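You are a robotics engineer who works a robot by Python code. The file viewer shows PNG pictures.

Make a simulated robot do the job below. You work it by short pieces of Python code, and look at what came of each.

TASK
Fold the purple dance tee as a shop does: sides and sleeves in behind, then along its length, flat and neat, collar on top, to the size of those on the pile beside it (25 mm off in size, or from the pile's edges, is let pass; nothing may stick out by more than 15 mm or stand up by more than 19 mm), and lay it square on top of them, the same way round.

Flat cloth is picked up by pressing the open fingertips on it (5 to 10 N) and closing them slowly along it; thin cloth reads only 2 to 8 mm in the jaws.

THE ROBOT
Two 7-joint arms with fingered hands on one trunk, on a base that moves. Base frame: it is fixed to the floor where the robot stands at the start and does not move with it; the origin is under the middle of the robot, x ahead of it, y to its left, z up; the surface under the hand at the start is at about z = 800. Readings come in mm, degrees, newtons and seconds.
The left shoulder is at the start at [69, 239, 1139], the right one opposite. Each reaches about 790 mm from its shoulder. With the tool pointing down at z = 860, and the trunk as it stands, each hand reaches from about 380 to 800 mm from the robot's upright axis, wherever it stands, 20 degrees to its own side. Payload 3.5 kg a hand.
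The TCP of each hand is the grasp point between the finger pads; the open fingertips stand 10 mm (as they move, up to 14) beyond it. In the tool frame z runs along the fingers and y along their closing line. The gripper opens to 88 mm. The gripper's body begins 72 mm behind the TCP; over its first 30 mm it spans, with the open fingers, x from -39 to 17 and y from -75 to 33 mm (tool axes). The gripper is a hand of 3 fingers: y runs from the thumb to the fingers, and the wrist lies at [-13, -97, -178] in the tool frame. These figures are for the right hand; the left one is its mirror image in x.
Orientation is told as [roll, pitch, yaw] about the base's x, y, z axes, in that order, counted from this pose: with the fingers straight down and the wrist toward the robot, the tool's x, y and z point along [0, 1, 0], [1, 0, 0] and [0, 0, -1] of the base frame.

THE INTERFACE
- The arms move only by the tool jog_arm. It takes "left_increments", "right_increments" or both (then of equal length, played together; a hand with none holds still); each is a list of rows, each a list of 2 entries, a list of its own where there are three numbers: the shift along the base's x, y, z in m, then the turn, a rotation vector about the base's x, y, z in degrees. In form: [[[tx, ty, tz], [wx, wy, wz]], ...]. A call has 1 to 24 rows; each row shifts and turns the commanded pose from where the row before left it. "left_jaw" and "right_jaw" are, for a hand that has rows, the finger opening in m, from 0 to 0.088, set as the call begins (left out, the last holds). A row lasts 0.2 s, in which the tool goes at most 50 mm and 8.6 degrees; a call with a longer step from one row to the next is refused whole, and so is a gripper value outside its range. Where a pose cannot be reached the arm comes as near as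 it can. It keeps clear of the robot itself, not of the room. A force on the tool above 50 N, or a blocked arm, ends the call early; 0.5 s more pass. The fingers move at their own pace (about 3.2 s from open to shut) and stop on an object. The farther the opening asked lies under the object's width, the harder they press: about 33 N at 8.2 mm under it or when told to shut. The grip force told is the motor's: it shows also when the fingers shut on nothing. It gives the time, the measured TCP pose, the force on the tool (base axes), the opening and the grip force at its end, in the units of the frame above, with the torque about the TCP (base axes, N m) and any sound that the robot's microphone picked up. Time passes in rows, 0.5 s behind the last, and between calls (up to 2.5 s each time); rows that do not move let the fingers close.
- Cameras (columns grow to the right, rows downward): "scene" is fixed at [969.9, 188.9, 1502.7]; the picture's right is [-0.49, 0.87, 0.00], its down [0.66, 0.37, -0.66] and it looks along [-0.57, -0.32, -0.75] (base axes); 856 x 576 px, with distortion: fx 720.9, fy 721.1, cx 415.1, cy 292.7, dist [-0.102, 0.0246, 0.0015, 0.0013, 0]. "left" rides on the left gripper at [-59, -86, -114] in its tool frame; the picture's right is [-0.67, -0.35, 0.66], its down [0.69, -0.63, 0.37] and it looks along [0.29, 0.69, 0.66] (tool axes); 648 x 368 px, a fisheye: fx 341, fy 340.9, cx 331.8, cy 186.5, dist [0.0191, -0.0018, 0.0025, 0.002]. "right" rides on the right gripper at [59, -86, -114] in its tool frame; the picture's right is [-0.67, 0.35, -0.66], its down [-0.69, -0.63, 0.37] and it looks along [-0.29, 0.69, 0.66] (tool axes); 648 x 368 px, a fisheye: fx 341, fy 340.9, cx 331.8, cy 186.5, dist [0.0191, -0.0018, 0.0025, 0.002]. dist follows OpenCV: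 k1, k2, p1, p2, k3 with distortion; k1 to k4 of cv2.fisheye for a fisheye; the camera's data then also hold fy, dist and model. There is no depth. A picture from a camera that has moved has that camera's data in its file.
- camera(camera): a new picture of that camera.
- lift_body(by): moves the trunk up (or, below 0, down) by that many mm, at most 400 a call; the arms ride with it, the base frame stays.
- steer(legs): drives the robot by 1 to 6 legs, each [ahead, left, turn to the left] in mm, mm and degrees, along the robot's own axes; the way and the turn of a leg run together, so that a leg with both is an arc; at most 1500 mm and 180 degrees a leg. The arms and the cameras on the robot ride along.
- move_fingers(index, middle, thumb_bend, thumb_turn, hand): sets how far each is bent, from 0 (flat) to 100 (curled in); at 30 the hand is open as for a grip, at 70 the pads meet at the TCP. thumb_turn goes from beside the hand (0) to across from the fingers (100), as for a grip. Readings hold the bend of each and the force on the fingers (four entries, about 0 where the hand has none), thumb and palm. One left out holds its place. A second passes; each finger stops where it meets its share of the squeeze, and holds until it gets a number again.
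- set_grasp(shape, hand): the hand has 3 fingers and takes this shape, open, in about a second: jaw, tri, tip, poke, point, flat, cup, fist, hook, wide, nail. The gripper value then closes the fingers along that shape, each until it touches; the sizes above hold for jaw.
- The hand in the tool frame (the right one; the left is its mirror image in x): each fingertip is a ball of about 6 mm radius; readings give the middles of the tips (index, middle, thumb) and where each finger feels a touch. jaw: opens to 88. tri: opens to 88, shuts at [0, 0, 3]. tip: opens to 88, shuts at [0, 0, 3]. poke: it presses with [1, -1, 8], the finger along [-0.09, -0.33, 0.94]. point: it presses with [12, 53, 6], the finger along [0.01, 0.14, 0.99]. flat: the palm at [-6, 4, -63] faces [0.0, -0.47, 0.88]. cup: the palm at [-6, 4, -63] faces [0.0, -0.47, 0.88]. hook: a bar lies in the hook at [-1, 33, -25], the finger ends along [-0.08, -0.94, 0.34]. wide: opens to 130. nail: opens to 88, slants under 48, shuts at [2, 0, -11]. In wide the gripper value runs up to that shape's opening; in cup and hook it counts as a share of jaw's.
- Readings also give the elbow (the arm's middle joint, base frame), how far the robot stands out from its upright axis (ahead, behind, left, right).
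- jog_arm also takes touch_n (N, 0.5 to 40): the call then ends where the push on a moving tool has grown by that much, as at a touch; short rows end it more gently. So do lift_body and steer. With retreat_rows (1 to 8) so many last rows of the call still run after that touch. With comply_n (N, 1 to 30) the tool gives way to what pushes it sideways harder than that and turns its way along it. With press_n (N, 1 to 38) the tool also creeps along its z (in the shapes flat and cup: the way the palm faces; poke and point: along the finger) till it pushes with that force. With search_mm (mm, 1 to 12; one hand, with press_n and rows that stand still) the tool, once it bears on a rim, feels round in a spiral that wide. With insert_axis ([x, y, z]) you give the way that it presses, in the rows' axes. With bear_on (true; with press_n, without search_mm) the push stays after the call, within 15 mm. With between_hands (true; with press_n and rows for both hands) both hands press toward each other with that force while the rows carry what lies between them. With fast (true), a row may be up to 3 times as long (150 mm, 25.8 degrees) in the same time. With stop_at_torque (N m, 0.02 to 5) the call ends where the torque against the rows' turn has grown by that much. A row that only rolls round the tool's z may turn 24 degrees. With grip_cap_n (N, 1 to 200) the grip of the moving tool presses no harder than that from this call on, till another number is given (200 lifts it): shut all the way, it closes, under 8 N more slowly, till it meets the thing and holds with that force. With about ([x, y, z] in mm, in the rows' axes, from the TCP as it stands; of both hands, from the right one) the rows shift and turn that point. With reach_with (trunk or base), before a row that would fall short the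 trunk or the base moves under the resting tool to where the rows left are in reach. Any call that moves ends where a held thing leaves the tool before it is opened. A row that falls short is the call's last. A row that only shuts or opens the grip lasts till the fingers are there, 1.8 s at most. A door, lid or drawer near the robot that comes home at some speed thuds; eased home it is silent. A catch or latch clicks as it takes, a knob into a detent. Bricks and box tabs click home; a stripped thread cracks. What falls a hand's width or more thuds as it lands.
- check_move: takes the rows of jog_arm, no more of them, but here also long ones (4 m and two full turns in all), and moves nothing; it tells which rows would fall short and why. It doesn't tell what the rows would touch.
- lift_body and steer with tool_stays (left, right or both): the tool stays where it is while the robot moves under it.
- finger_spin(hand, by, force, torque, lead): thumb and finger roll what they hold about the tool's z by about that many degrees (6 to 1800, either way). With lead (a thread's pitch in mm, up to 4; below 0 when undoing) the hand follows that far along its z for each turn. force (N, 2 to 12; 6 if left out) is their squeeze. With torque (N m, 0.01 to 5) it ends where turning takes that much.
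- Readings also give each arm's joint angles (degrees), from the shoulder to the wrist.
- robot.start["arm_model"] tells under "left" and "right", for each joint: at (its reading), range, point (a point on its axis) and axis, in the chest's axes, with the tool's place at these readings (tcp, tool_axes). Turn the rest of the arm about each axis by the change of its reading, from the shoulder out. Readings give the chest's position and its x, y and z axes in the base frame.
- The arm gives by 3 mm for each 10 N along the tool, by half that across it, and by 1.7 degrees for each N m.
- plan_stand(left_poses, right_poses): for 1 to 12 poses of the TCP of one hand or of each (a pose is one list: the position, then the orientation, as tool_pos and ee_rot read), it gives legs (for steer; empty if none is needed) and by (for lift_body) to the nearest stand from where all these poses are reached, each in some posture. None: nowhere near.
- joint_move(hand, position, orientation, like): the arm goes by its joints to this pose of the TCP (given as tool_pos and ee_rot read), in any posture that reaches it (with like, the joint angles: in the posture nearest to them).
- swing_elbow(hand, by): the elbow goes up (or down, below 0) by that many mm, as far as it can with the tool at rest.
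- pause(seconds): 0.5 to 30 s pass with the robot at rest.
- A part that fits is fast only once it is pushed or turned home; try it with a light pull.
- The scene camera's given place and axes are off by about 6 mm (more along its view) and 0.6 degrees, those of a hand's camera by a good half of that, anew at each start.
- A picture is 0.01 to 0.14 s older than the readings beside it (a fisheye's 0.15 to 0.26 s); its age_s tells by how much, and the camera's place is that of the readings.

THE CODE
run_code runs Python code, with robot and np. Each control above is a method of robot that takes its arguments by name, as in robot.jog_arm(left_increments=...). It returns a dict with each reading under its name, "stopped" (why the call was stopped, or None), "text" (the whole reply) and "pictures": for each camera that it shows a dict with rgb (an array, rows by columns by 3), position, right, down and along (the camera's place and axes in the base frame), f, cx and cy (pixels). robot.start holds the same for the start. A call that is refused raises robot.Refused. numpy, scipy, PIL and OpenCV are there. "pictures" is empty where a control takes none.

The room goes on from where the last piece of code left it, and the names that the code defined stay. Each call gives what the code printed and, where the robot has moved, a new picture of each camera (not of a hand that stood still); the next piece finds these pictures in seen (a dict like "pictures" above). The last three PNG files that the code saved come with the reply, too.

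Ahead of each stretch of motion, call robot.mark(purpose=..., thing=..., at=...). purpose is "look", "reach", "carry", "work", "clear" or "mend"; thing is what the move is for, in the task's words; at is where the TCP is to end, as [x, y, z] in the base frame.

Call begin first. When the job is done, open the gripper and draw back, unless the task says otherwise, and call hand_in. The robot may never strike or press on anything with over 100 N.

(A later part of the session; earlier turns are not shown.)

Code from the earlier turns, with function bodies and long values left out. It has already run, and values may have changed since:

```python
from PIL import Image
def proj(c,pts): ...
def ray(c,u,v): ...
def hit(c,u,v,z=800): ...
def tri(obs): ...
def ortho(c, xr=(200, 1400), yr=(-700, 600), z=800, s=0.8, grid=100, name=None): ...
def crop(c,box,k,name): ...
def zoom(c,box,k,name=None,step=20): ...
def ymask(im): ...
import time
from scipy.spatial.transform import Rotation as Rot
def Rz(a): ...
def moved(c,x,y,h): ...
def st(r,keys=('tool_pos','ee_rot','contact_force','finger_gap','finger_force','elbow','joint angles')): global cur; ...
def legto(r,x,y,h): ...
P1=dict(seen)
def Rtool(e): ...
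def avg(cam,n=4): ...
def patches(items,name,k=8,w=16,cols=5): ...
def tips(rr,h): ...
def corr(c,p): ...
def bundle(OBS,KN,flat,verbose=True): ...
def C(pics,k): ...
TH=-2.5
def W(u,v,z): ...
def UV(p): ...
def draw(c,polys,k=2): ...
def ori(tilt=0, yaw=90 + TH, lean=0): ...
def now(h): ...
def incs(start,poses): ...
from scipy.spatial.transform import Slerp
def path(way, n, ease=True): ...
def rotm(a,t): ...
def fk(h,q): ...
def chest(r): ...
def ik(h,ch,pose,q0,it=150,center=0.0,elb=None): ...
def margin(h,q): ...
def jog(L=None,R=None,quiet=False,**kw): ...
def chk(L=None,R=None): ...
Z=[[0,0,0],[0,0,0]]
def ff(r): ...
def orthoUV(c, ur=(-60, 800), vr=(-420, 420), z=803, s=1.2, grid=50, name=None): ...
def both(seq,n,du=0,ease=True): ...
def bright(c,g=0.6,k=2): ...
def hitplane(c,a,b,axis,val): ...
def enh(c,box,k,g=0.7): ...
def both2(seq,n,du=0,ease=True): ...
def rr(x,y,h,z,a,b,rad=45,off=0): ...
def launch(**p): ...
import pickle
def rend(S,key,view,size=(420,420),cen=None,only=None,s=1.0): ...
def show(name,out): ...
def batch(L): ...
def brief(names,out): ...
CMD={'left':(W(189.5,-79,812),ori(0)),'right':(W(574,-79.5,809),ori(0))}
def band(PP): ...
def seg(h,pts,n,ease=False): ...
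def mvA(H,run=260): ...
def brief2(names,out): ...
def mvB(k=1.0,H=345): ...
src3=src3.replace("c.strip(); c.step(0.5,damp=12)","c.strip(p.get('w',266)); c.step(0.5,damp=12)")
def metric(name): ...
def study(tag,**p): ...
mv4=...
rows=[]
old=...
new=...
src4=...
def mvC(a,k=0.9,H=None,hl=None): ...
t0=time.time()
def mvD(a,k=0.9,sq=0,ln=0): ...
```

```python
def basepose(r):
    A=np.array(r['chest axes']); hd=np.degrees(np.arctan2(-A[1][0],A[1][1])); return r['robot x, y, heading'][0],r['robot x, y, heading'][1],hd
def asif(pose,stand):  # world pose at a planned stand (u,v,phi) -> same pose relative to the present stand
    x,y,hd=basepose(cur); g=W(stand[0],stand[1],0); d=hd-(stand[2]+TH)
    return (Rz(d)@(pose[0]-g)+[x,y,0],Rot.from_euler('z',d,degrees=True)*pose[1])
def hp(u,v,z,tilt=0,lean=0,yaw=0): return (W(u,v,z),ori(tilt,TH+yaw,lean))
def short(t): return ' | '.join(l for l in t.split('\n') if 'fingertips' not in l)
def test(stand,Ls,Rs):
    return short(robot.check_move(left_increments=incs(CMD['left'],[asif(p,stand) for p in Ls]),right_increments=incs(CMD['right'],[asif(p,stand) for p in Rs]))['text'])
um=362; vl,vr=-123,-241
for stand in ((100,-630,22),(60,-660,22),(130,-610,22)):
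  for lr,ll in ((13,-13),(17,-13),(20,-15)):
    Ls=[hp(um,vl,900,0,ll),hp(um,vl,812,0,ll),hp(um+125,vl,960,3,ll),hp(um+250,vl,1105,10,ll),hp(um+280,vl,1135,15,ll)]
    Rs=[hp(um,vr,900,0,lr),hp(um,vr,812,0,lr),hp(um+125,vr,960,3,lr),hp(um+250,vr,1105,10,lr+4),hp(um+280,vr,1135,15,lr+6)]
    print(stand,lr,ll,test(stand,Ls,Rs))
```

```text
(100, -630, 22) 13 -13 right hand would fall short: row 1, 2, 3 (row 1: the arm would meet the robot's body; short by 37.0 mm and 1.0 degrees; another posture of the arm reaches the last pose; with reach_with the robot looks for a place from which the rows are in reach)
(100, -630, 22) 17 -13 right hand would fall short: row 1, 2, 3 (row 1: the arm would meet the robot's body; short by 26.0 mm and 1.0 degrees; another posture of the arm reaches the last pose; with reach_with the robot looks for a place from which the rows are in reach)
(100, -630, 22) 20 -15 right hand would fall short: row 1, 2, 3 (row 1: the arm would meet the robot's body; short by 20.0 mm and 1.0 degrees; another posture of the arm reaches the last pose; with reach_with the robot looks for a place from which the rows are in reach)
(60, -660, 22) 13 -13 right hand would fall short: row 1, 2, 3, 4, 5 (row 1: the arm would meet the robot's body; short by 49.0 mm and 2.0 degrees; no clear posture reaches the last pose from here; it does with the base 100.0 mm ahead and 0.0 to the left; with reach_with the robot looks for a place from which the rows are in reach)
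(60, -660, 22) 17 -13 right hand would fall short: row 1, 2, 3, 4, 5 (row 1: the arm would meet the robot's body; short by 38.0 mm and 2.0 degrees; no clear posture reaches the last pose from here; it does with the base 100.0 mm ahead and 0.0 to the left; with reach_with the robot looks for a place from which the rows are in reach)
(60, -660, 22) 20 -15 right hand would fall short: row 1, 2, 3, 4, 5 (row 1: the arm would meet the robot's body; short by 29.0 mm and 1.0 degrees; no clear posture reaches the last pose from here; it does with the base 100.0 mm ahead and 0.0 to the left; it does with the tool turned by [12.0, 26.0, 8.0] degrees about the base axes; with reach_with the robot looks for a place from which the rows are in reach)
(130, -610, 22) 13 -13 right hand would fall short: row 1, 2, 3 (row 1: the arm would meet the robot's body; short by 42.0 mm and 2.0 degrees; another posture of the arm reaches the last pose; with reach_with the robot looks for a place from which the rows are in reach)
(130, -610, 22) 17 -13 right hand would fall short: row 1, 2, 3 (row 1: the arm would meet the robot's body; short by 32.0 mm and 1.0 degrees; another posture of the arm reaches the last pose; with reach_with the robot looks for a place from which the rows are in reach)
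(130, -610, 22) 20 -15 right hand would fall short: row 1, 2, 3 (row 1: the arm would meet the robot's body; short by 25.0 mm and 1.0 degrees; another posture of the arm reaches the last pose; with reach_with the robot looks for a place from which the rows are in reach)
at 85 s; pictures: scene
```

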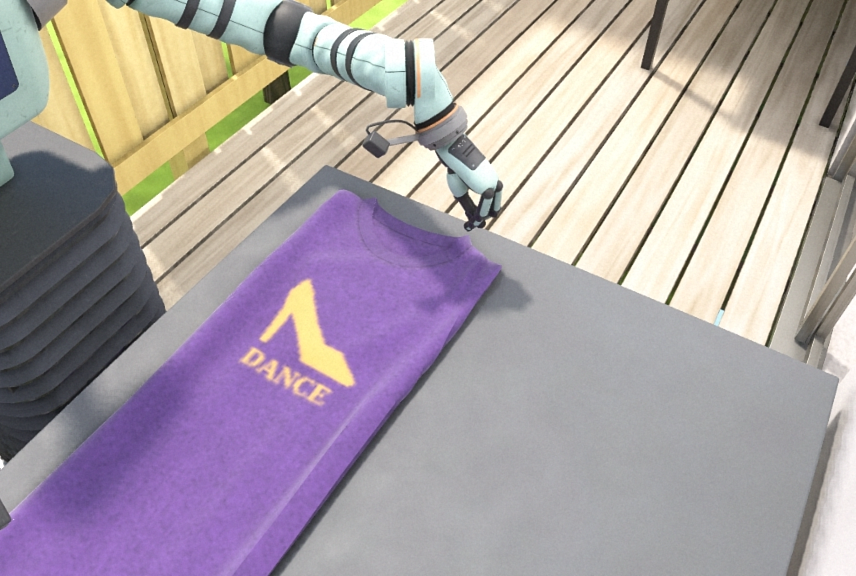

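```python
def pickpath(lr,ll):
    Ls=[hp(um,vl,900,0,ll),hp(um,vl,812,0,ll),hp(um+125,vl,960,3,ll),hp(um+250,vl,1105,10,ll),hp(um+280,vl,1135,15,ll)]
    Rs=[hp(um,vr,900,0,lr),hp(um,vr,812,0,lr),hp(um+125,vr,960,3,lr),hp(um+250,vr,1105,10,lr+2),hp(um+280,vr,1135,15,lr+4)]
    return Ls,Rs
for stand in ((110,-620,30),(130,-620,35),(150,-620,40),(170,-630,45),(200,-640,55)):
    print(stand,test(stand,*pickpath(14,-13))[:330])
print('hands',test((150,-620,40),*pickpath(0,0))[:400])
print('hands2',test((150,-620,40),*pickpath(6,-6))[:400])
def laypath(lr,ll,tl=16,uf=1196):
    Ls=[hp(850,-150,1135,5,-13),hp(940,-149,1100,8,-13),hp(1060,-146,1010,12,ll),hp(uf,-143,880,tl,ll)]
    Rs=[hp(850,-268,1135,5,15),hp(940,-267,1100,8,17),hp(1060,-264,1010,12,lr-4),hp(uf,-261,880,tl,lr)]
    return Ls,Rs
for stand in ((561,-592,20),(565,-585,16),(558,-600,25)):
    for lr,ll,tl in ((26,-10,16),(26,-5,22)):
        print(stand,lr,ll,tl,test(stand,*laypath(lr,ll,tl))[:420])
```

```text
(110, -620, 30) right hand would fall short: row 1 (row 1: the arm would meet the robot's body; short by 9.0 mm and 1.0 degrees; another posture of the arm reaches the last pose; with reach_with the robot looks for a place from which the rows are in reach)
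(130, -620, 35) right hand would fall short: row 1, 2 (row 1: the arm would meet the robot's body; short by 36.0 mm and 2.0 degrees; another posture of the arm reaches the last pose; with reach_with the robot looks for a place from which the rows are in reach)
(150, -620, 40) right hand would fall short: row 1, 2 (row 1: the arm would meet the robot's body; short by 78.0 mm and 6.0 degrees; another posture of the arm reaches the last pose; with reach_with the robot looks for a place from which the rows are in reach)
(170, -630, 45) right hand would fall short: row 1, 2, 3, 4, 5 (row 1: the arm would meet the robot's body; short by 90.0 mm and 8.0 degrees; another posture of the arm reaches the last pose; with reach_with the robot looks for a place from which the rows are in reach)
(200, -640, 55) right hand would fall short: row 1, 2, 3, 4, 5 (row 1: the arm would meet the robot's body; short by 98.0 mm and 12.0 degrees; another posture of the arm reaches the last pose; with reach_with the robot looks for a place from which the rows are in reach)
hands right hand would fall short: row 1, 2, 3 (row 1: the arm would meet the robot's body; short by 55.0 mm and 5.0 degrees; another posture of the arm reaches the last pose; with reach_with the robot looks for a place from which the rows are in reach)
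hands2 right hand would fall short: row 1, 2, 3 (row 1: the arm would meet the robot's body; short by 90.0 mm and 7.0 degrees; another posture of the arm reaches the last pose; with reach_with the robot looks for a place from which the rows are in reach)
(561, -592, 20) 26 -10 16 right hand would fall short: row 1 (row 1: the arm would meet the robot's body; short by 22.0 mm and 1.0 degrees; another posture of the arm reaches the last pose; with reach_with the robot looks for a place from which the rows are in reach)
(561, -592, 20) 26 -5 22 right hand would fall short: row 1 (row 1: the arm would meet the robot's body; short by 22.0 mm and 1.0 degrees; another posture of the arm reaches the last pose; with reach_with the robot looks for a place from which the rows are in reach)
(565, -585, 16) 26 -10 16 right hand would fall short: row 1 (row 1: the arm would meet the robot's body; short by 36.0 mm and 1.0 degrees; another posture of the arm reaches the last pose; with reach_with the robot looks for a place from which the rows are in reach)
(565, -585, 16) 26 -5 22 right hand would fall short: row 1 (row 1: the arm would meet the robot's body; short by 36.0 mm and 1.0 degrees; another posture of the arm reaches the last pose; with reach_with the robot looks for a place from which the rows are in reach)
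(558, -600, 25) 26 -10 16 left hand would fall short: row 4 (row 4: the arm is stretched; short by 6.0 mm and 0.0 degrees; the last pose is in reach with the trunk moved by -100.0 mm; with reach_with the robot looks for a place from which the rows are in reach)
(558, -600, 25) 26 -5 22 every row is in reach
at 85 s; pictures: scene
```

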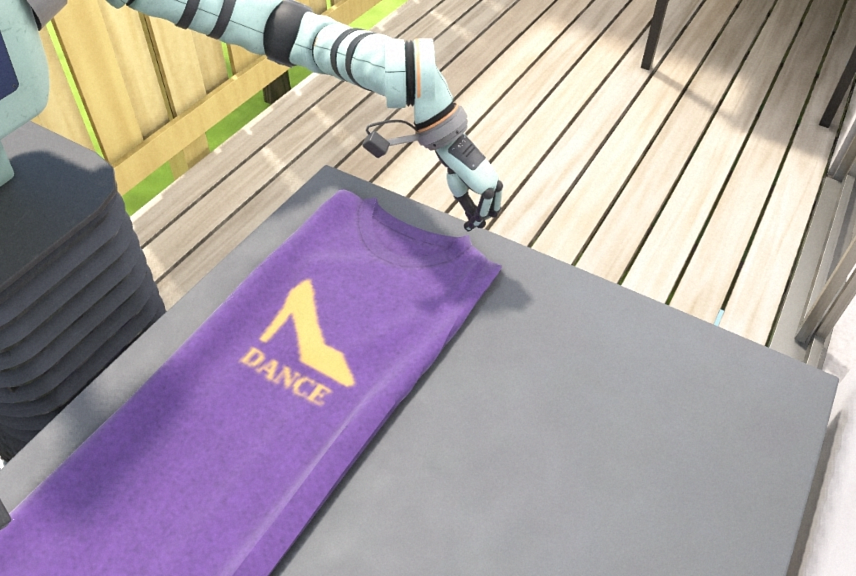

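```python
def rectdist(pts,u0,u1,v0,v1):
    du=np.maximum(np.maximum(u0-pts[:,0],pts[:,0]-u1),0); dv=np.maximum(np.maximum(v0-pts[:,1],pts[:,1]-v1),0); return np.hypot(du,dv).min()
def dense(p): return np.concatenate([np.linspace(p[i],p[(i+1)%len(p)],12) for i in range(len(p))])
def clear(st_):
    col=dense(rr(*st_,0,200,157,70)); bs=dense(rr(*st_,0,232,207,5))
    return round(min(rectdist(col,-15,1340,-376,380),rectdist(col,803,1400,-1400,-441))),round(min(rectdist(bs,-15,45,-376,-320),rectdist(bs,822,865,-486,-445)))
t0=time.time(); ok=[]
for ph in (20,25,30,35):
    for u0 in (-40,0,40,80,120):
        for v0 in range(-560,-720,-10):
            c_=clear((u0,v0,ph))
            if c_[0]>=20 and c_[1]>=30: break
        t=test((u0,v0,ph),*pickpath(16,-12))
        import re
        s=' ; '.join(m[0]+m[1]+':'+m[2][:28]+' '+m[3] for m in re.findall(r'(left|right) hand would fall short: row([ ,\d]+) \(row \d+: ([^;]+); short by ([\d.]+)',t))
        print((u0,v0,ph),c_,s or t[:40])
print(time.time()-t0)
```

```text
(-40, -660, 20) (89, 32) left 4, 5:the arm is stretched 87.0 ; right 1, 2, 3, 4, 5:the arm would meet the robot 31.0
(0, -650, 20) (79, 36) left 4, 5:the arm is stretched 14.0 ; right 1, 2, 3, 4, 5:the arm would meet the robot 25.0
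(40, -630, 20) (59, 32) right 1, 2, 3, 4, 5:the arm would meet the robot 15.0
(80, -620, 20) (49, 36) right 1, 2, 3:the arm would meet the robot 21.0
(120, -600, 20) (29, 33) right 1, 2, 3:the arm would meet the robot 28.0
(-40, -680, 25) (100, 38) left 4, 5:the arm is stretched 151.0 ; right 1, 2, 3, 4, 5:the arm would meet the robot 22.0
(0, -660, 25) (80, 35) left 4, 5:the arm is stretched 59.0 ; right 1, 2, 3, 4, 5:the arm would meet the robot 5.0
(40, -640, 25) (60, 33) left 5:the arm is stretched 12.0 ; right 2, 4, 5:the arm would meet the robot 33.0
(80, -620, 25) (40, 30) every row is in reach
(120, -610, 25) (30, 38) right 1, 2:the arm would meet the robot 19.0
(-40, -700, 30) (114, 32) left 3, 4, 5:the arm is stretched 35.0 ; right 1, 2, 3, 4, 5:the arm would meet the robot 12.0
(0, -680, 30) (94, 34) left 4, 5:the arm is stretched 121.0 ; right 2, 4, 5:the arm would meet the robot 44.0
(40, -660, 30) (74, 36) left 4, 5:the arm is stretched 33.0
(80, -630, 30) (44, 31) every row is in reach
(120, -610, 30) (24, 35) right 1:the arm would meet the robot 19.0
(-40, -710, 35) (118, 33) left 3, 4, 5:the arm is stretched 107.0 ; right 2, 3, 4, 5:the arm would meet the robot 39.0
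(0, -700, 35) (108, 33) left 3, 4, 5:the arm is stretched 5.0 ; right 2, 4, 5:the arm would meet the robot 6.0
(40, -670, 35) (78, 34) left 4, 5:the arm is stretched 83.0
(80, -640, 35) (48, 35) left 5:the arm is stretched 27.0
(120, -620, 35) (28, 40) right 1:the arm would meet the robot 17.0
16.564924478530884
at 85 s; pictures: scene
```

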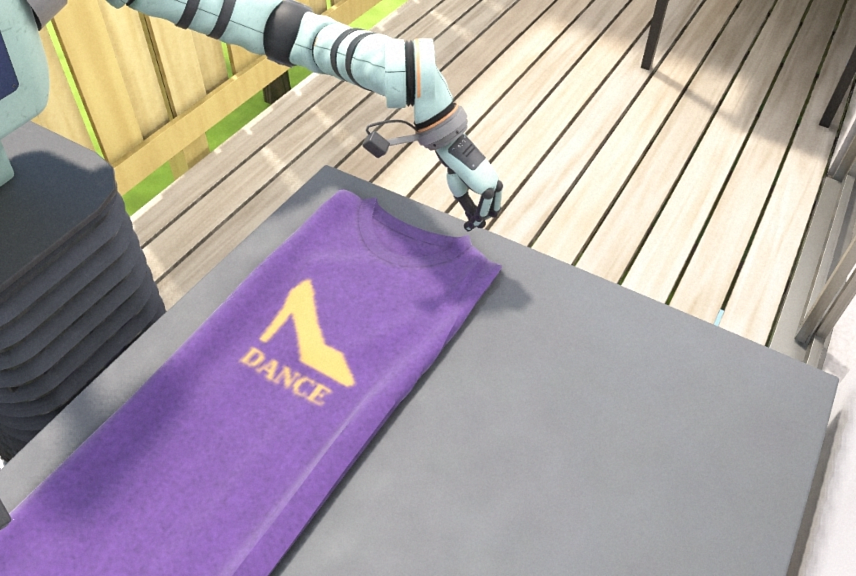

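```python
LR,LL=18,-13
def pickseq(stand):
    hl=asif(hp(um-15,vl+4,950,0,LL),stand); hr=asif(hp(um-15,vr-4,950,0,LR),stand)
    L=path([CMD['left'],hl],16); R=path([CMD['right'],((CMD['right'][0]+hr[0])/2+[0,30,30],Slerp([0,1],Rot.concatenate([CMD['right'][1],hr[1]]))(0.5)),hr],16)
    Ls=[hp(um,vl,850,2,LL),hp(um,vl,812,2,LL),hp(um+50,vl,885,2,LL),hp(um+120,vl,960,6,LL),hp(um+190,vl,1040,12,LL+2),hp(um+245,vl,1105,18,LL+4),hp(um+275,vl,1140,22,LL+5)]
    Rs=[hp(um,vr,850,3,LR),hp(um,vr,812,3,LR),hp(um+50,vr,885,3,LR),hp(um+120,vr,960,6,LR),hp(um+190,vr,1040,12,LR+2),hp(um+245,vr,1105,18,LR+4),hp(um+275,vr,1140,22,LR+5)]
    return L+[asif(p,stand) for p in Ls],R+[asif(p,stand) for p in Rs]
def summ(t):
    s=' ; '.join(m[0]+m[1]+':'+m[2][:28]+' '+m[3] for m in re.findall(r'(left|right) hand would fall short: rows?([ ,\d]+) \(row \d+: ([^;]+); short by ([\d.]+)',t)); return s or t.split('\n')[0][:200]
for ph in (26,29,32):
    for u0 in (55,75,95):
        for v0 in (-630,-650):
            L,R=pickseq((u0,v0,ph)); t=robot.check_move(left_increments=incs(CMD['left'],L),right_increments=incs(CMD['right'],R))['text']
            print((u0,v0,ph),clear((u0,v0,ph)),summ(t))
L,R=pickseq((75,-640,29)); ch=chest(cur)
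for h,S_ in (('left',L),('right',R)):
    q=cur[h+'_joint angles']; o=[]
    for p in S_: q,e,pts=ik(h,ch,p,q,it=40); o.append(int(pts[3][2]))
    print(h,o,np.round(q))
print('far leg',UV(hit(C(P1,'right'),208,63.5,0)))
```

```text
(55, -630, 26) (49, 26) every row is in reach
(55, -650, 26) (69, 44) right 17, 18:the arm would meet the robot 90.0
(75, -630, 26) (49, 39) right 18:the arm would meet the robot 10.0
(75, -650, 26) (69, 53) right 16, 17, 18, 19:the arm would meet the robot 14.0
(95, -630, 26) (49, 43) right 16, 17, 18:the arm would meet the robot 23.0
(95, -650, 26) (69, 63) right 16, 17, 18, 19:the arm would meet the robot 24.0
(55, -630, 29) (45, 23) every row is in reach
(55, -650, 29) (65, 43) every row is in reach
(75, -630, 29) (45, 30) every row is in reach
(75, -650, 29) (65, 47) right 18:the arm would meet the robot 19.0
(95, -630, 29) (45, 43) right 16:the arm would meet the robot 24.0
(95, -650, 29) (65, 59) right 16, 17, 18:the arm would meet the robot 15.0
(55, -630, 32) (41, 23) every row is in reach
(55, -650, 32) (61, 32) every row is in reach
(75, -630, 32) (41, 25) right 16:the arm would meet the robot 4.0
(75, -650, 32) (61, 44) every row is in reach
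(95, -630, 32) (41, 37) right 15, 16, 17:the arm would meet the robot 9.0
(95, -650, 32) (61, 52) right 16:the arm would meet the robot 15.0
left [979, 980, 982, 984, 986, 989, 992, 995, 998, 1002, 1005, 1008, 1010, 1013, 1015, 1016, 951, 934, 968, 1005, 1052, 1100, 1132] [ 85.  34. -11.  48.  86. -80.   7.]
right [1070, 1070, 1069, 1069, 1068, 1067, 1066, 1066, 1066, 1068, 1072, 1076, 1080, 1080, 1045, 1041, 1017, 1008, 1036, 1077, 1123, 1160, 1180] [104.  12. -57.  56.  55. -99. 124.]
far leg [1342.5 -332.4    0. ]
at 85 s; pictures: scene
```

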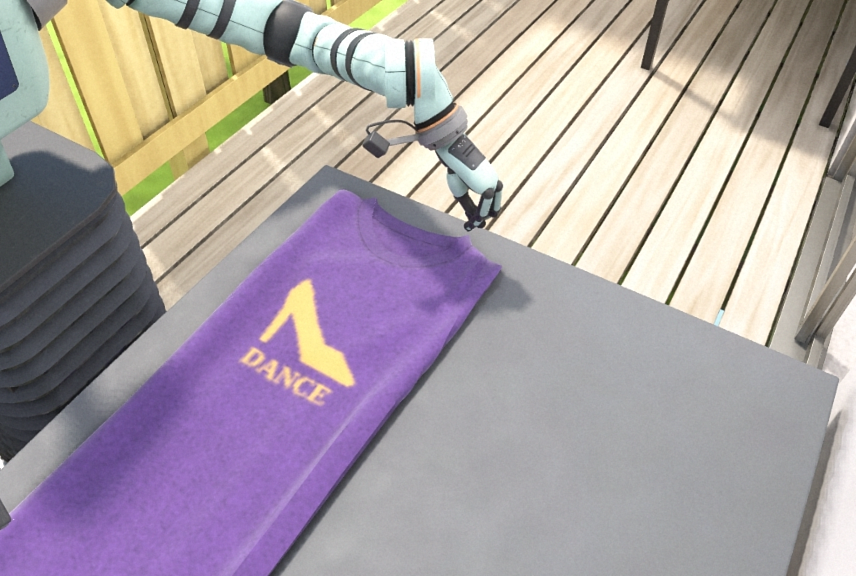

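```python
for sd in ((52,-638,31),(42,-638,31),(62,-638,31),(52,-628,31),(52,-648,31),(52,-638,30),(52,-638,32)):
    L,R=pickseq(sd); print(sd,clear(sd),summ(robot.check_move(left_increments=incs(CMD['left'],L),right_increments=incs(CMD['right'],R))['text']))
STP=(52,-638,31)
hl=asif(hp(um,vl+8,950,0,LL),STP); hr=asif(hp(um,vr-10,950,0,LR),STP)
L=path([CMD['left'],hl],18); R=path([CMD['right'],((CMD['right'][0]+hr[0])/2+[0,30,30],Slerp([0,1],Rot.concatenate([CMD['right'][1],hr[1]]))(0.5)),hr],18)
print(UV(hl[0]),UV(hr[0]),max(np.linalg.norm(i[0]) for i in incs(CMD['right'],R)))
robot.mark(purpose='reach',thing='purple dance tee, middle of its length',at=W(um,vl,815).tolist())
if 'every row' in chk(L,R): r=jog(L,R,left_jaw=0.068,right_jaw=0.068)
```

```text
(52, -638, 31) (50, 26) every row is in reach
(42, -638, 31) (50, 17) every row is in reach
(62, -638, 31) (50, 31) every row is in reach
(52, -628, 31) (40, 21) every row is in reach
(52, -648, 31) (60, 32) every row is in reach
(52, -638, 30) (52, 30) every row is in reach
(52, -638, 32) (49, 22) every row is in reach
[  74.8 -167.8  950. ] [ 191.6 -237.6  950. ] 0.03706729861315077
every row is in reach
left fingertips at the last pose, as now bent (base frame): [[389.0, -159.0, 950.0], [375.0, -152.0, 947.0], [390.0, -143.0, 953.0]]
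right fingertips at the last pose, as now bent (base frame): [[492.0, -223.0, 948.0], [505.0, -232.0, 943.0], [499.0, -228.0, 949.0]]
t 90.2 stopped None base [650.4, -700.0, 88.0] chest [653.0, -681.1, 1142.3]
  left {'tool_pos': [383.3, -155.1, 949.1], 'ee_rot': [-13.1, 0.2, 56.9], 'contact_force': [-0.5, 2.8, -0.8], 'finger_gap': 69.8, 'finger_force': 0.0, 'elbow': [194.0, -459.0, 1015.0], 'joint angles': [38.9, 57.0, -8.6, 97.1, 106.9, -93.8, 27.2]}
  right {'tool_pos': [497.0, -227.7, 949.0], 'ee_rot': [17.8, -0.3, 56.8], 'contact_force': [0.0, 0.0, -0.3], 'finger_gap': 70.6, 'finger_force': 0.1, 'elbow': [781.0, -365.0, 1057.0], 'joint angles': [83.6, -4.0, -60.3, 80.8, 78.4, -140.1, 172.4]}
    left uvz [74.3, -169.4, 949.1] cmd [74.8, -167.8, 950.0]
    right uvz [191.0, -237.0, 949.0] cmd [191.6, -237.6, 950.0]
at 90 s; pictures: scene, right, left
```

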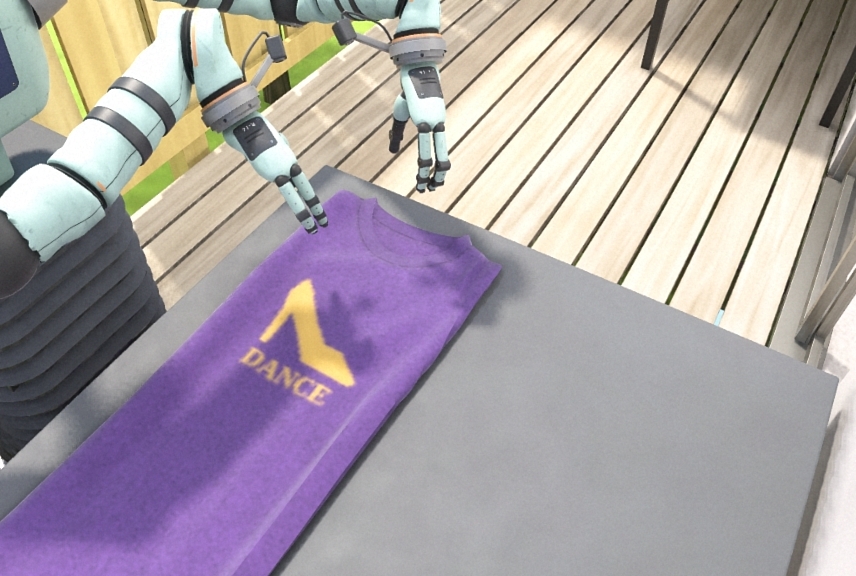

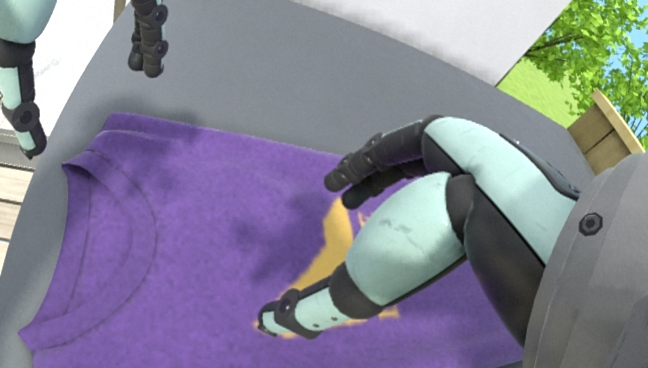

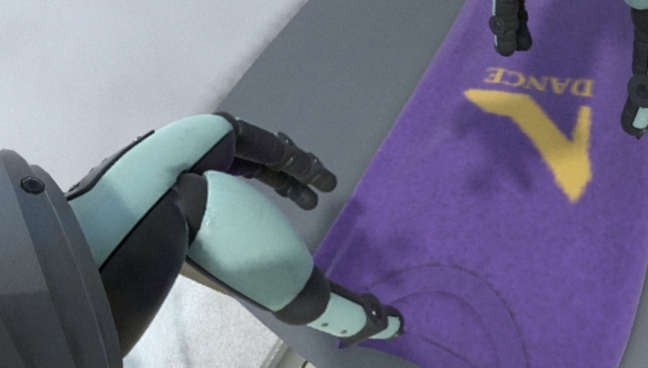

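```python
P18=dict(seen); R18=cur
def arc(s0,s1,n=12):
    th=np.radians(s1[2]-s0[2]); d=Rz(-s0[2])@np.array([s1[0]-s0[0],s1[1]-s0[1],0.])
    if abs(th)>1e-4: d=Rz(-np.degrees(th)/2)@d*(th/2)/np.sin(th/2)
    out=[]
    for t in np.linspace(0,1,n)[1:]:
        a=th*t; e=d*t if abs(a)<1e-5 else Rz(np.degrees(a)/2)@(d*t)*np.sin(a/2)/(a/2)
        e=Rz(s0[2])@e; out.append((s0[0]+e[0],s0[1]+e[1],s0[2]+np.degrees(a)))
    return [float(d[0]),float(d[1]),float(np.degrees(th))],out
def standnow():
    x,y,hd=basepose(cur); p=UV([x,y,0]); return (float(p[0]),float(p[1]),hd-TH)
STP=(54,-640,31)
lg,pts=arc(standnow(),STP); print(standnow(),lg,[clear(p) for p in pts])
if min(min(clear(p)) for p in pts)>=20:
    r=robot.steer(legs=[lg]); st(r); print(standnow(),UV(r['left_tool_pos']),UV(r['right_tool_pos']))
```

```text
(364.9, -702.2, np.float64(90.15031036072128)) [-103.0801053788415, 315.1622064929885, -59.15031036072128] [(127, 137), (127, 126), (125, 116), (120, 106), (114, 98), (107, 92), (99, 80), (90, 69), (79, 56), (66, 40), (52, 29)]
t 93.2 stopped None base [339.3, -626.7, 30.1] chest [356.3, -618.5, 1142.3]
  left {'tool_pos': [654.2, -107.3, 949.0], 'ee_rot': [-13.1, -0.2, -0.5], 'contact_force': [0.2, 0.0, 0.0], 'finger_gap': 69.8, 'finger_force': 0.0, 'elbow': [295.0, -112.0, 1014.0], 'joint angles': [38.7, 56.9, -8.4, 97.1, 106.7, -93.4, 26.9]}
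  right {'tool_pos': [654.2, -243.0, 949.2], 'ee_rot': [17.8, -0.2, -0.5], 'contact_force': [-0.3, -1.4, -0.6], 'finger_gap': 70.6, 'finger_force': 0.0, 'elbow': [691.0, -556.0, 1057.0], 'joint angles': [83.6, -3.8, -60.2, 81.0, 78.5, -140.2, 172.5]}
(50.9, -642.5, np.float64(32.81623537425766)) [ 342.8 -109.9  949. ] [ 348.7 -245.4  949.2]
at 93 s; pictures: scene, right, left
```

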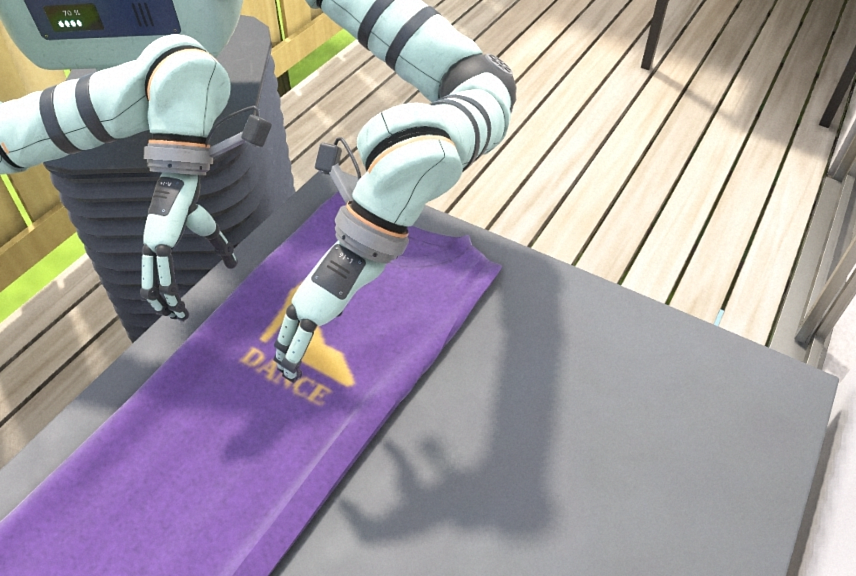

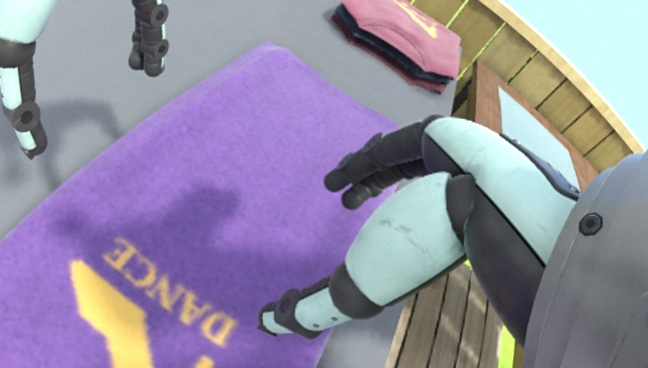

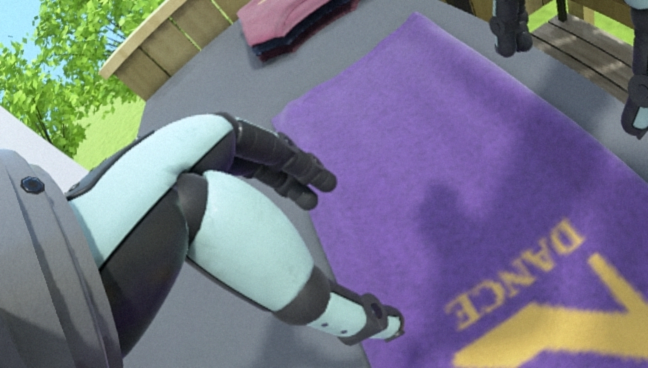

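```python
P19=dict(seen); R19=cur
CMD={h:now(h) for h in ('left','right')}
Image.fromarray(np.vstack([orthoUV(C(P19,k),ur=(200,760),vr=(-350,-20),z=808,s=1.4) for k in ('scene','left','right')])).save('a.png')
Image.fromarray(np.hstack([orthoUV(C(P19,k),ur=(830,1280),vr=(-400,-20),z=853,s=1.5) for k in ('left','right')])).save('b.png')
Ls=[hp(um,vl,850,2,LL),hp(um,vl,812,2,LL),hp(um+50,vl,885,2,LL),hp(um+120,vl,960,6,LL),hp(um+190,vl,1040,12,LL+2),hp(um+245,vl,1105,18,LL+4),hp(um+275,vl,1140,22,LL+5)]
Rs=[hp(um,vr,850,3,LR),hp(um,vr,812,3,LR),hp(um+50,vr,885,3,LR),hp(um+120,vr,960,6,LR),hp(um+190,vr,1040,12,LR+2),hp(um+245,vr,1105,18,LR+4),hp(um+275,vr,1140,22,LR+5)]
chk(Ls,Rs); print(clear(standnow()))
```

```text
left hand would fall short: row 7 (row 7: the arm is stretched; short by 7.0 mm and 1.0 degrees; the last pose is in reach with the trunk moved by -50.0 mm; with reach_with the robot looks for a place from which the rows are in reach)
left fingertips at the last pose, as now bent (base frame): [[985.0, -141.0, 1152.0], [986.0, -126.0, 1151.0], [910.0, -132.0, 1122.0]]
right fingertips at the last pose, as now bent (base frame): [[979.0, -247.0, 1154.0], [981.0, -260.0, 1148.0], [905.0, -249.0, 1122.0]]
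(53, 21)
at 93 s; pictures: scene, a.png, b.png
```

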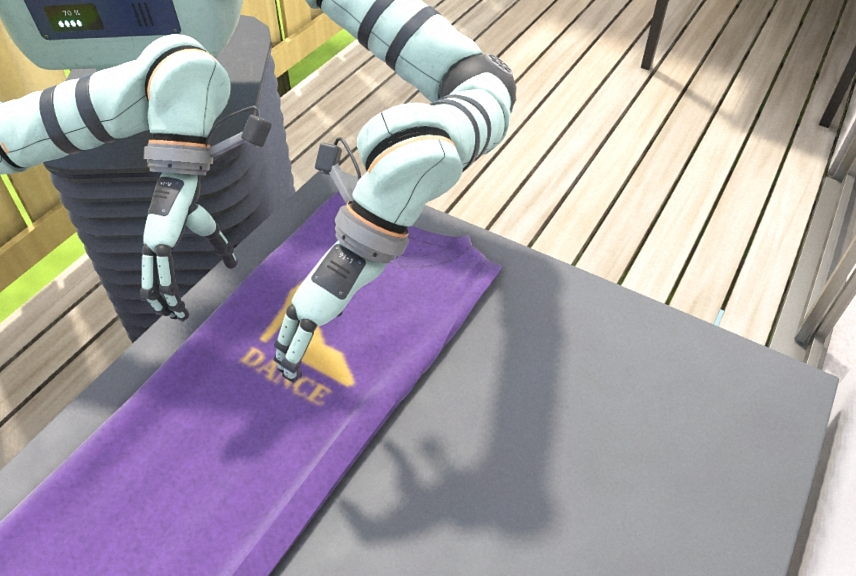

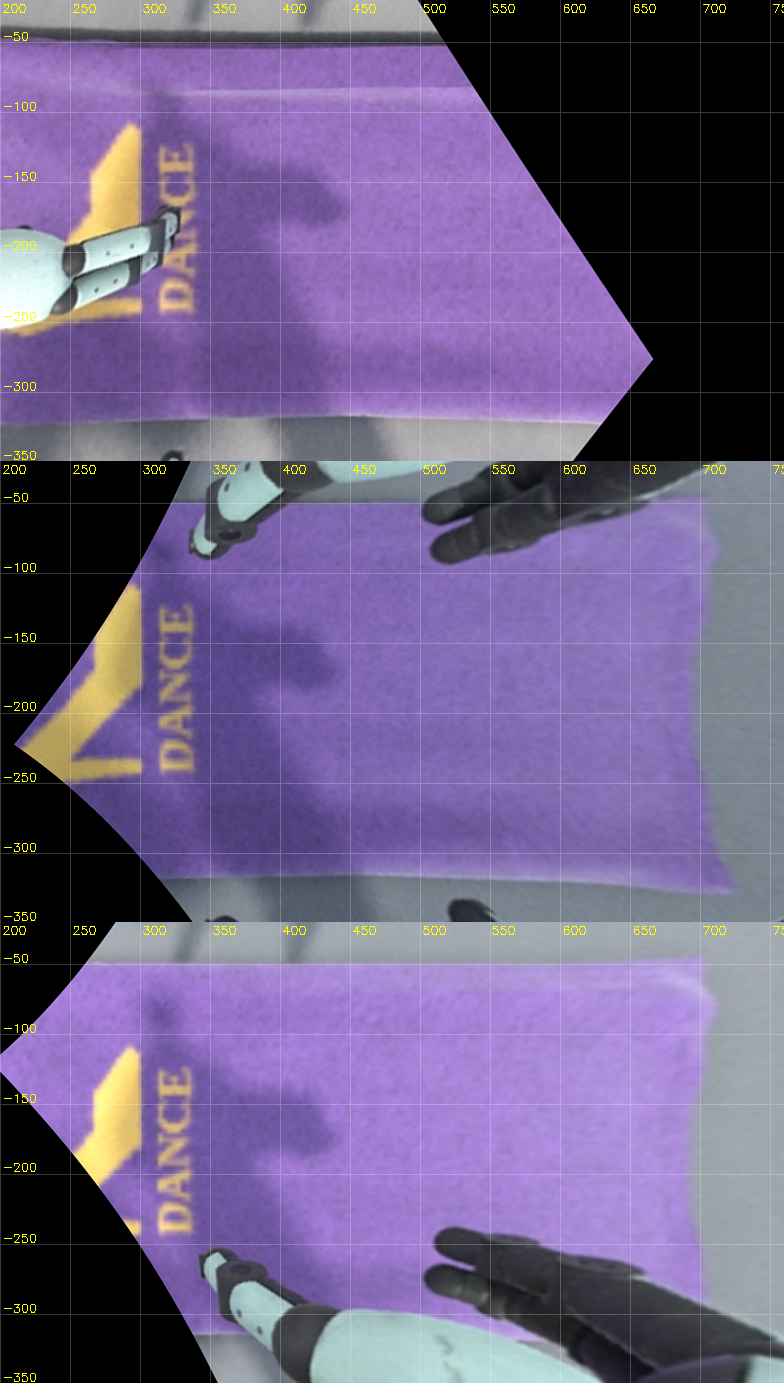

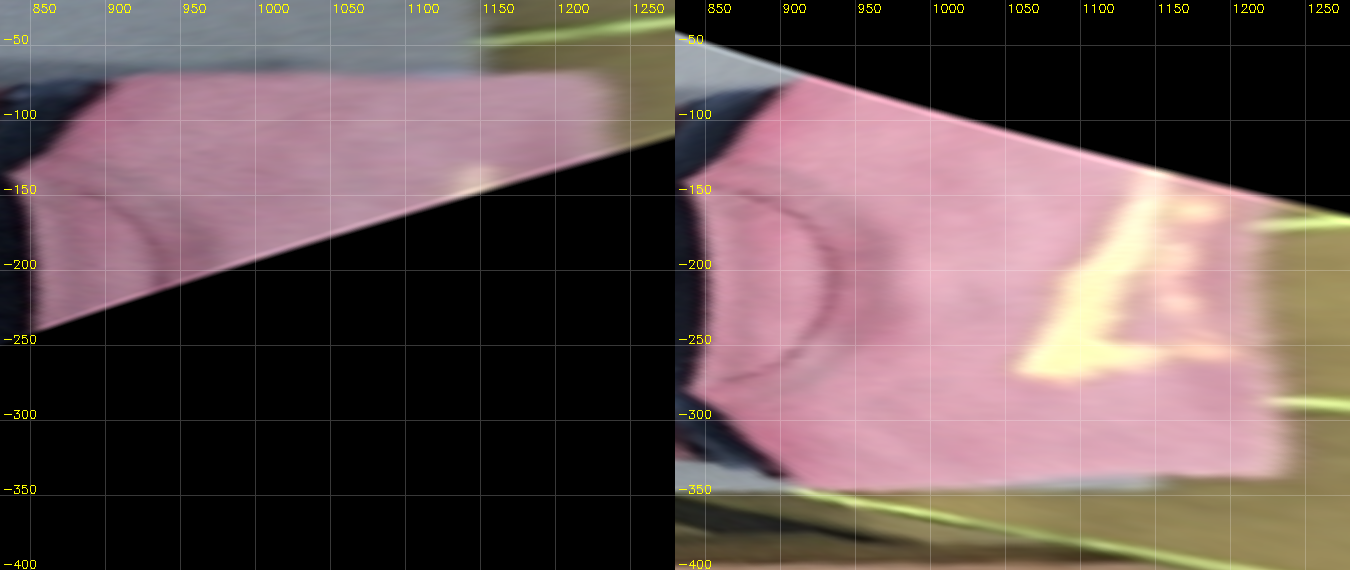

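```python
L=path([CMD['left'],hp(um,vl+1,860,1.8,LL),hp(um,vl,824,1.8,LL)],7); R=path([CMD['right'],hp(um,vr-1,860,2.6,LR),hp(um,vr,825,2.6,LR)],7)
if 'every row' in chk(L,R):
    r=jog(L,R); ff(r)
    if max(np.linalg.norm(r[h+'_tool_pos']-CMD[h][0]) for h in CMD)<4:
        dn=[[0,0,-0.004],[0,0,0]]
        r=robot.jog_arm(left_increments=[dn,dn]+[Z]*5,right_increments=[dn,dn]+[Z]*5,press_n=8.5); st(r); ff(r)
```

```text
every row is in reach
left fingertips at the last pose, as now bent (base frame): [[712.0, -129.0, 822.0], [713.0, -114.0, 820.0], [631.0, -120.0, 820.0]]
right fingertips at the last pose, as now bent (base frame): [[707.0, -235.0, 825.0], [707.0, -248.0, 820.0], [626.0, -236.0, 820.0]]
t 95.1 stopped None base [339.4, -626.8, 30.1] chest [355.7, -618.3, 1143.1]
  left {'tool_pos': [672.0, -121.5, 823.4], 'ee_rot': [-13.1, -1.9, -2.3], 'contact_force': [-0.7, -0.8, 1.6], 'finger_gap': 69.8, 'finger_force': 0.1, 'elbow': [302.0, -157.0, 945.0], 'joint angles': [31.1, 43.3, -10.0, 88.9, 91.9, -81.6, 9.2]}
  right {'tool_pos': [667.5, -238.9, 824.8], 'ee_rot': [18.2, -2.6, -2.6], 'contact_force': [-1.4, -0.4, -0.9], 'finger_gap': 70.6, 'finger_force': 0.0, 'elbow': [685.0, -551.0, 1062.0], 'joint angles': [87.1, -4.5, -86.8, 68.9, 70.2, -108.1, 171.4]}
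    left uvz [361.2, -123.3, 823.4] cmd [362.0, -123.0, 824.0]
    right uvz [361.8, -240.7, 824.8] cmd [362.0, -241.0, 825.0]
    left finger forces [0.0, 0.0, 0.0, 0.0, 0.0, 0.1] tips [[-4.5, 40.7, 3.5], [10.3, 40.0, 3.4], [0.1, -41.4, 2.7]] uvz [361.2, -123.3, 823.4]
    right finger forces [0.0, 0.1, 0.0, 0.1, 0.0, 0.0] tips [[4.5, 39.3, 3.4], [-9.2, 39.8, 4.0], [0.3, -40.9, 2.3]] uvz [361.8, -240.7, 824.8]
t 97.0 stopped None base [339.4, -626.8, 30.1] chest [354.7, -619.3, 1143.2]
  left {'tool_pos': [672.5, -122.4, 813.8], 'ee_rot': [-12.9, -2.0, -2.3], 'contact_force': [-3.3, 1.1, 8.3], 'finger_gap': 69.1, 'finger_force': 0.1, 'elbow': [303.0, -160.0, 941.9], 'joint angles': [30.8, 42.3, -10.3, 87.6, 90.9, -80.3, 7.5]}
  right {'tool_pos': [667.9, -237.7, 814.0], 'ee_rot': [18.2, -2.7, -2.5], 'contact_force': [-0.6, -0.2, 7.6], 'finger_gap': 59.0, 'finger_force': 1.0, 'elbow': [680.0, -550.0, 1055.0], 'joint angles': [86.0, -5.5, -87.6, 66.5, 68.2, -106.0, 170.2]}
    left finger forces [0.0, 0.0, 0.1, 0.0, 0.1, 0.0] tips [[-4.5, 40.7, 3.5], [9.2, 40.2, 3.1], [0.3, -40.7, 1.7]] uvz [361.8, -124.1, 813.8]
    right finger forces [0.1, 0.0, 0.0, 0.1, 0.0, 0.0] tips [[4.9, 33.2, 2.8], [-9.0, 35.6, 2.9], [2.3, -37.4, 2.5]] uvz [362.2, -239.5, 814.0]
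at 97 s; pictures: scene, right, left
```

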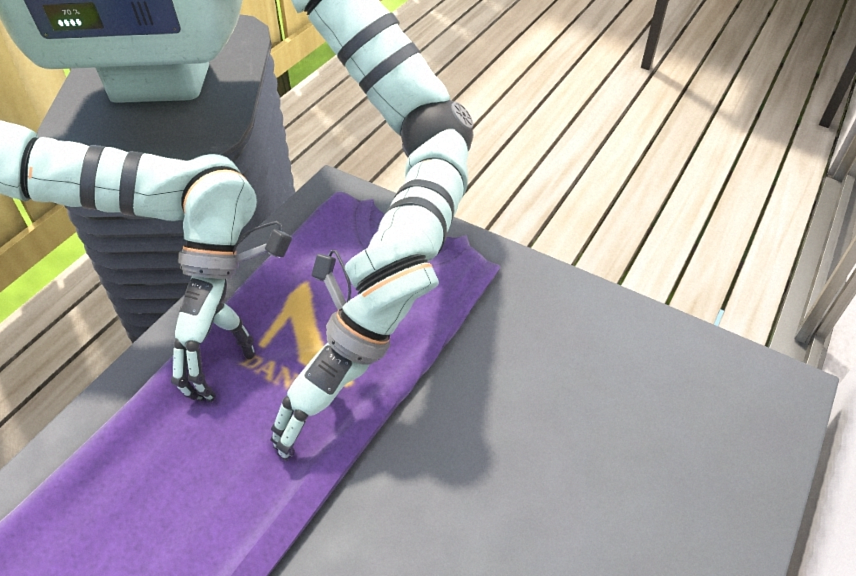

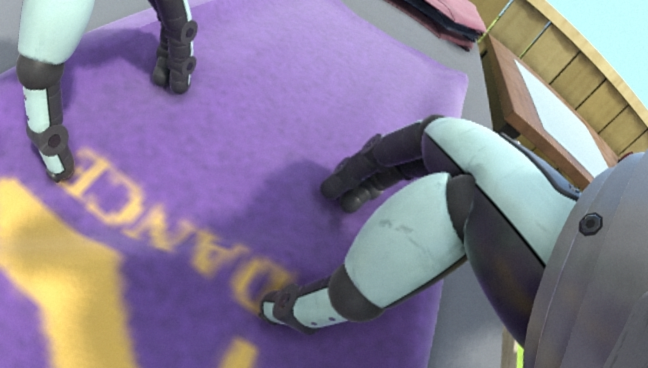

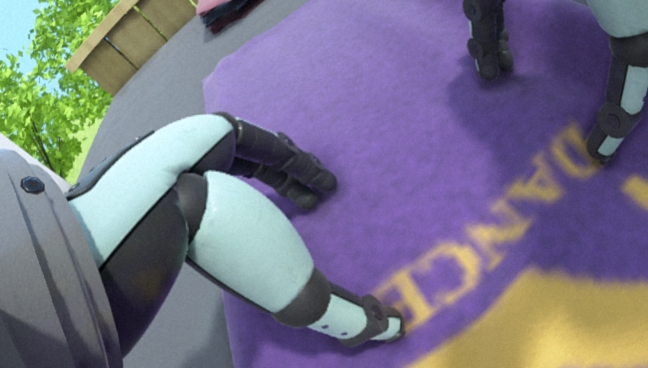

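```python
r=robot.jog_arm(left_increments=[Z]*7,right_increments=[Z]*7,press_n=8.5,left_jaw=0,right_jaw=0); st(r); ff(r)
```

```text
t 102.0 stopped None base [339.3, -626.9, 30.1] chest [354.8, -619.7, 1143.2]
  left {'tool_pos': [672.9, -123.1, 814.4], 'ee_rot': [-13.0, -2.0, -2.3], 'contact_force': [-2.2, 0.1, 8.0], 'finger_gap': 0.0, 'finger_force': 33.3, 'elbow': [303.0, -160.0, 941.9], 'joint angles': [30.8, 42.4, -10.3, 87.7, 91.0, -80.3, 7.7]}
  right {'tool_pos': [668.1, -237.6, 815.7], 'ee_rot': [18.2, -2.8, -2.4], 'contact_force': [0.0, 0.3, 10.2], 'finger_gap': 3.2, 'finger_force': 33.3, 'elbow': [680.0, -550.0, 1056.0], 'joint angles': [86.0, -5.5, -87.4, 66.7, 68.2, -106.3, 170.1]}
    left finger forces [0.0, 0.1, 0.0, 0.0, 0.1, 0.0] tips [[-6.5, 4.1, 3.7], [9.5, 4.2, 2.2], [-1.8, -13.3, 3.1]] uvz [362.2, -124.8, 814.4]
    right finger forces [0.0, 0.1, 0.0, 0.0, 0.0, 0.1] tips [[4.6, 9.9, 4.0], [-12.0, 6.4, 3.1], [3.6, -4.6, -0.3]] uvz [362.4, -239.4, 815.7]
at 102 s; pictures: scene, right, left
```

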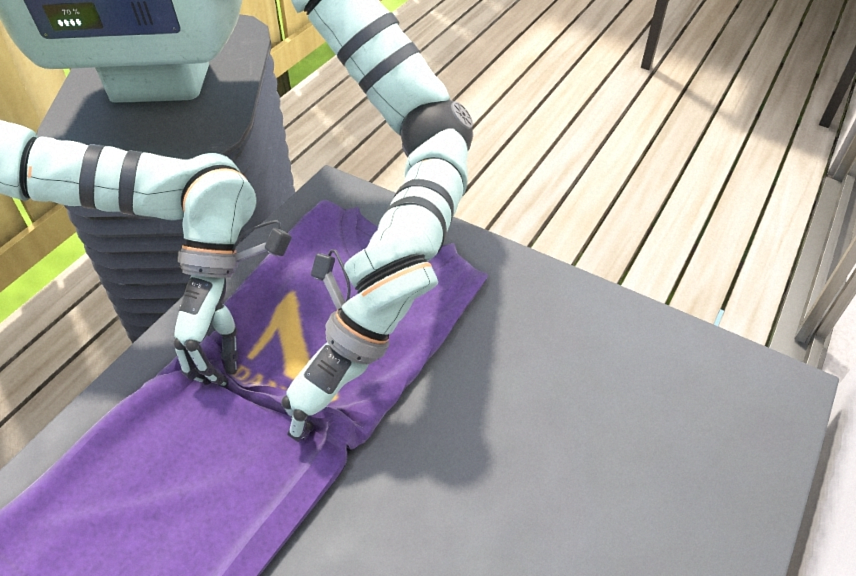

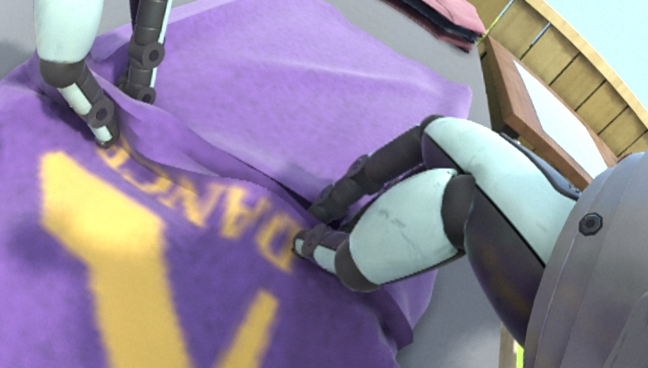

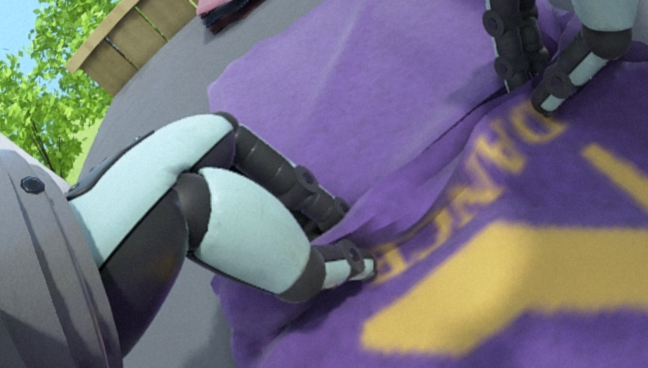

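```python
P20=dict(seen); R20=cur
P20['scene']=avg('scene',4)
Image.fromarray(enh(P20['scene'],(130,330,400,490),5,0.75)).save('a.png')
Image.fromarray(np.vstack([enh(P20['right'],(20,20,440,368),2,0.7),enh(P20['left'],(200,20,620,368),2,0.7)])).save('b.png')
_=orthoUV(C(P20,'scene'),ur=(0,680),vr=(-370,0),z=808,s=1.8,name='c.png')
```

```text
at 102 s; pictures: a.png, b.png, c.png
```

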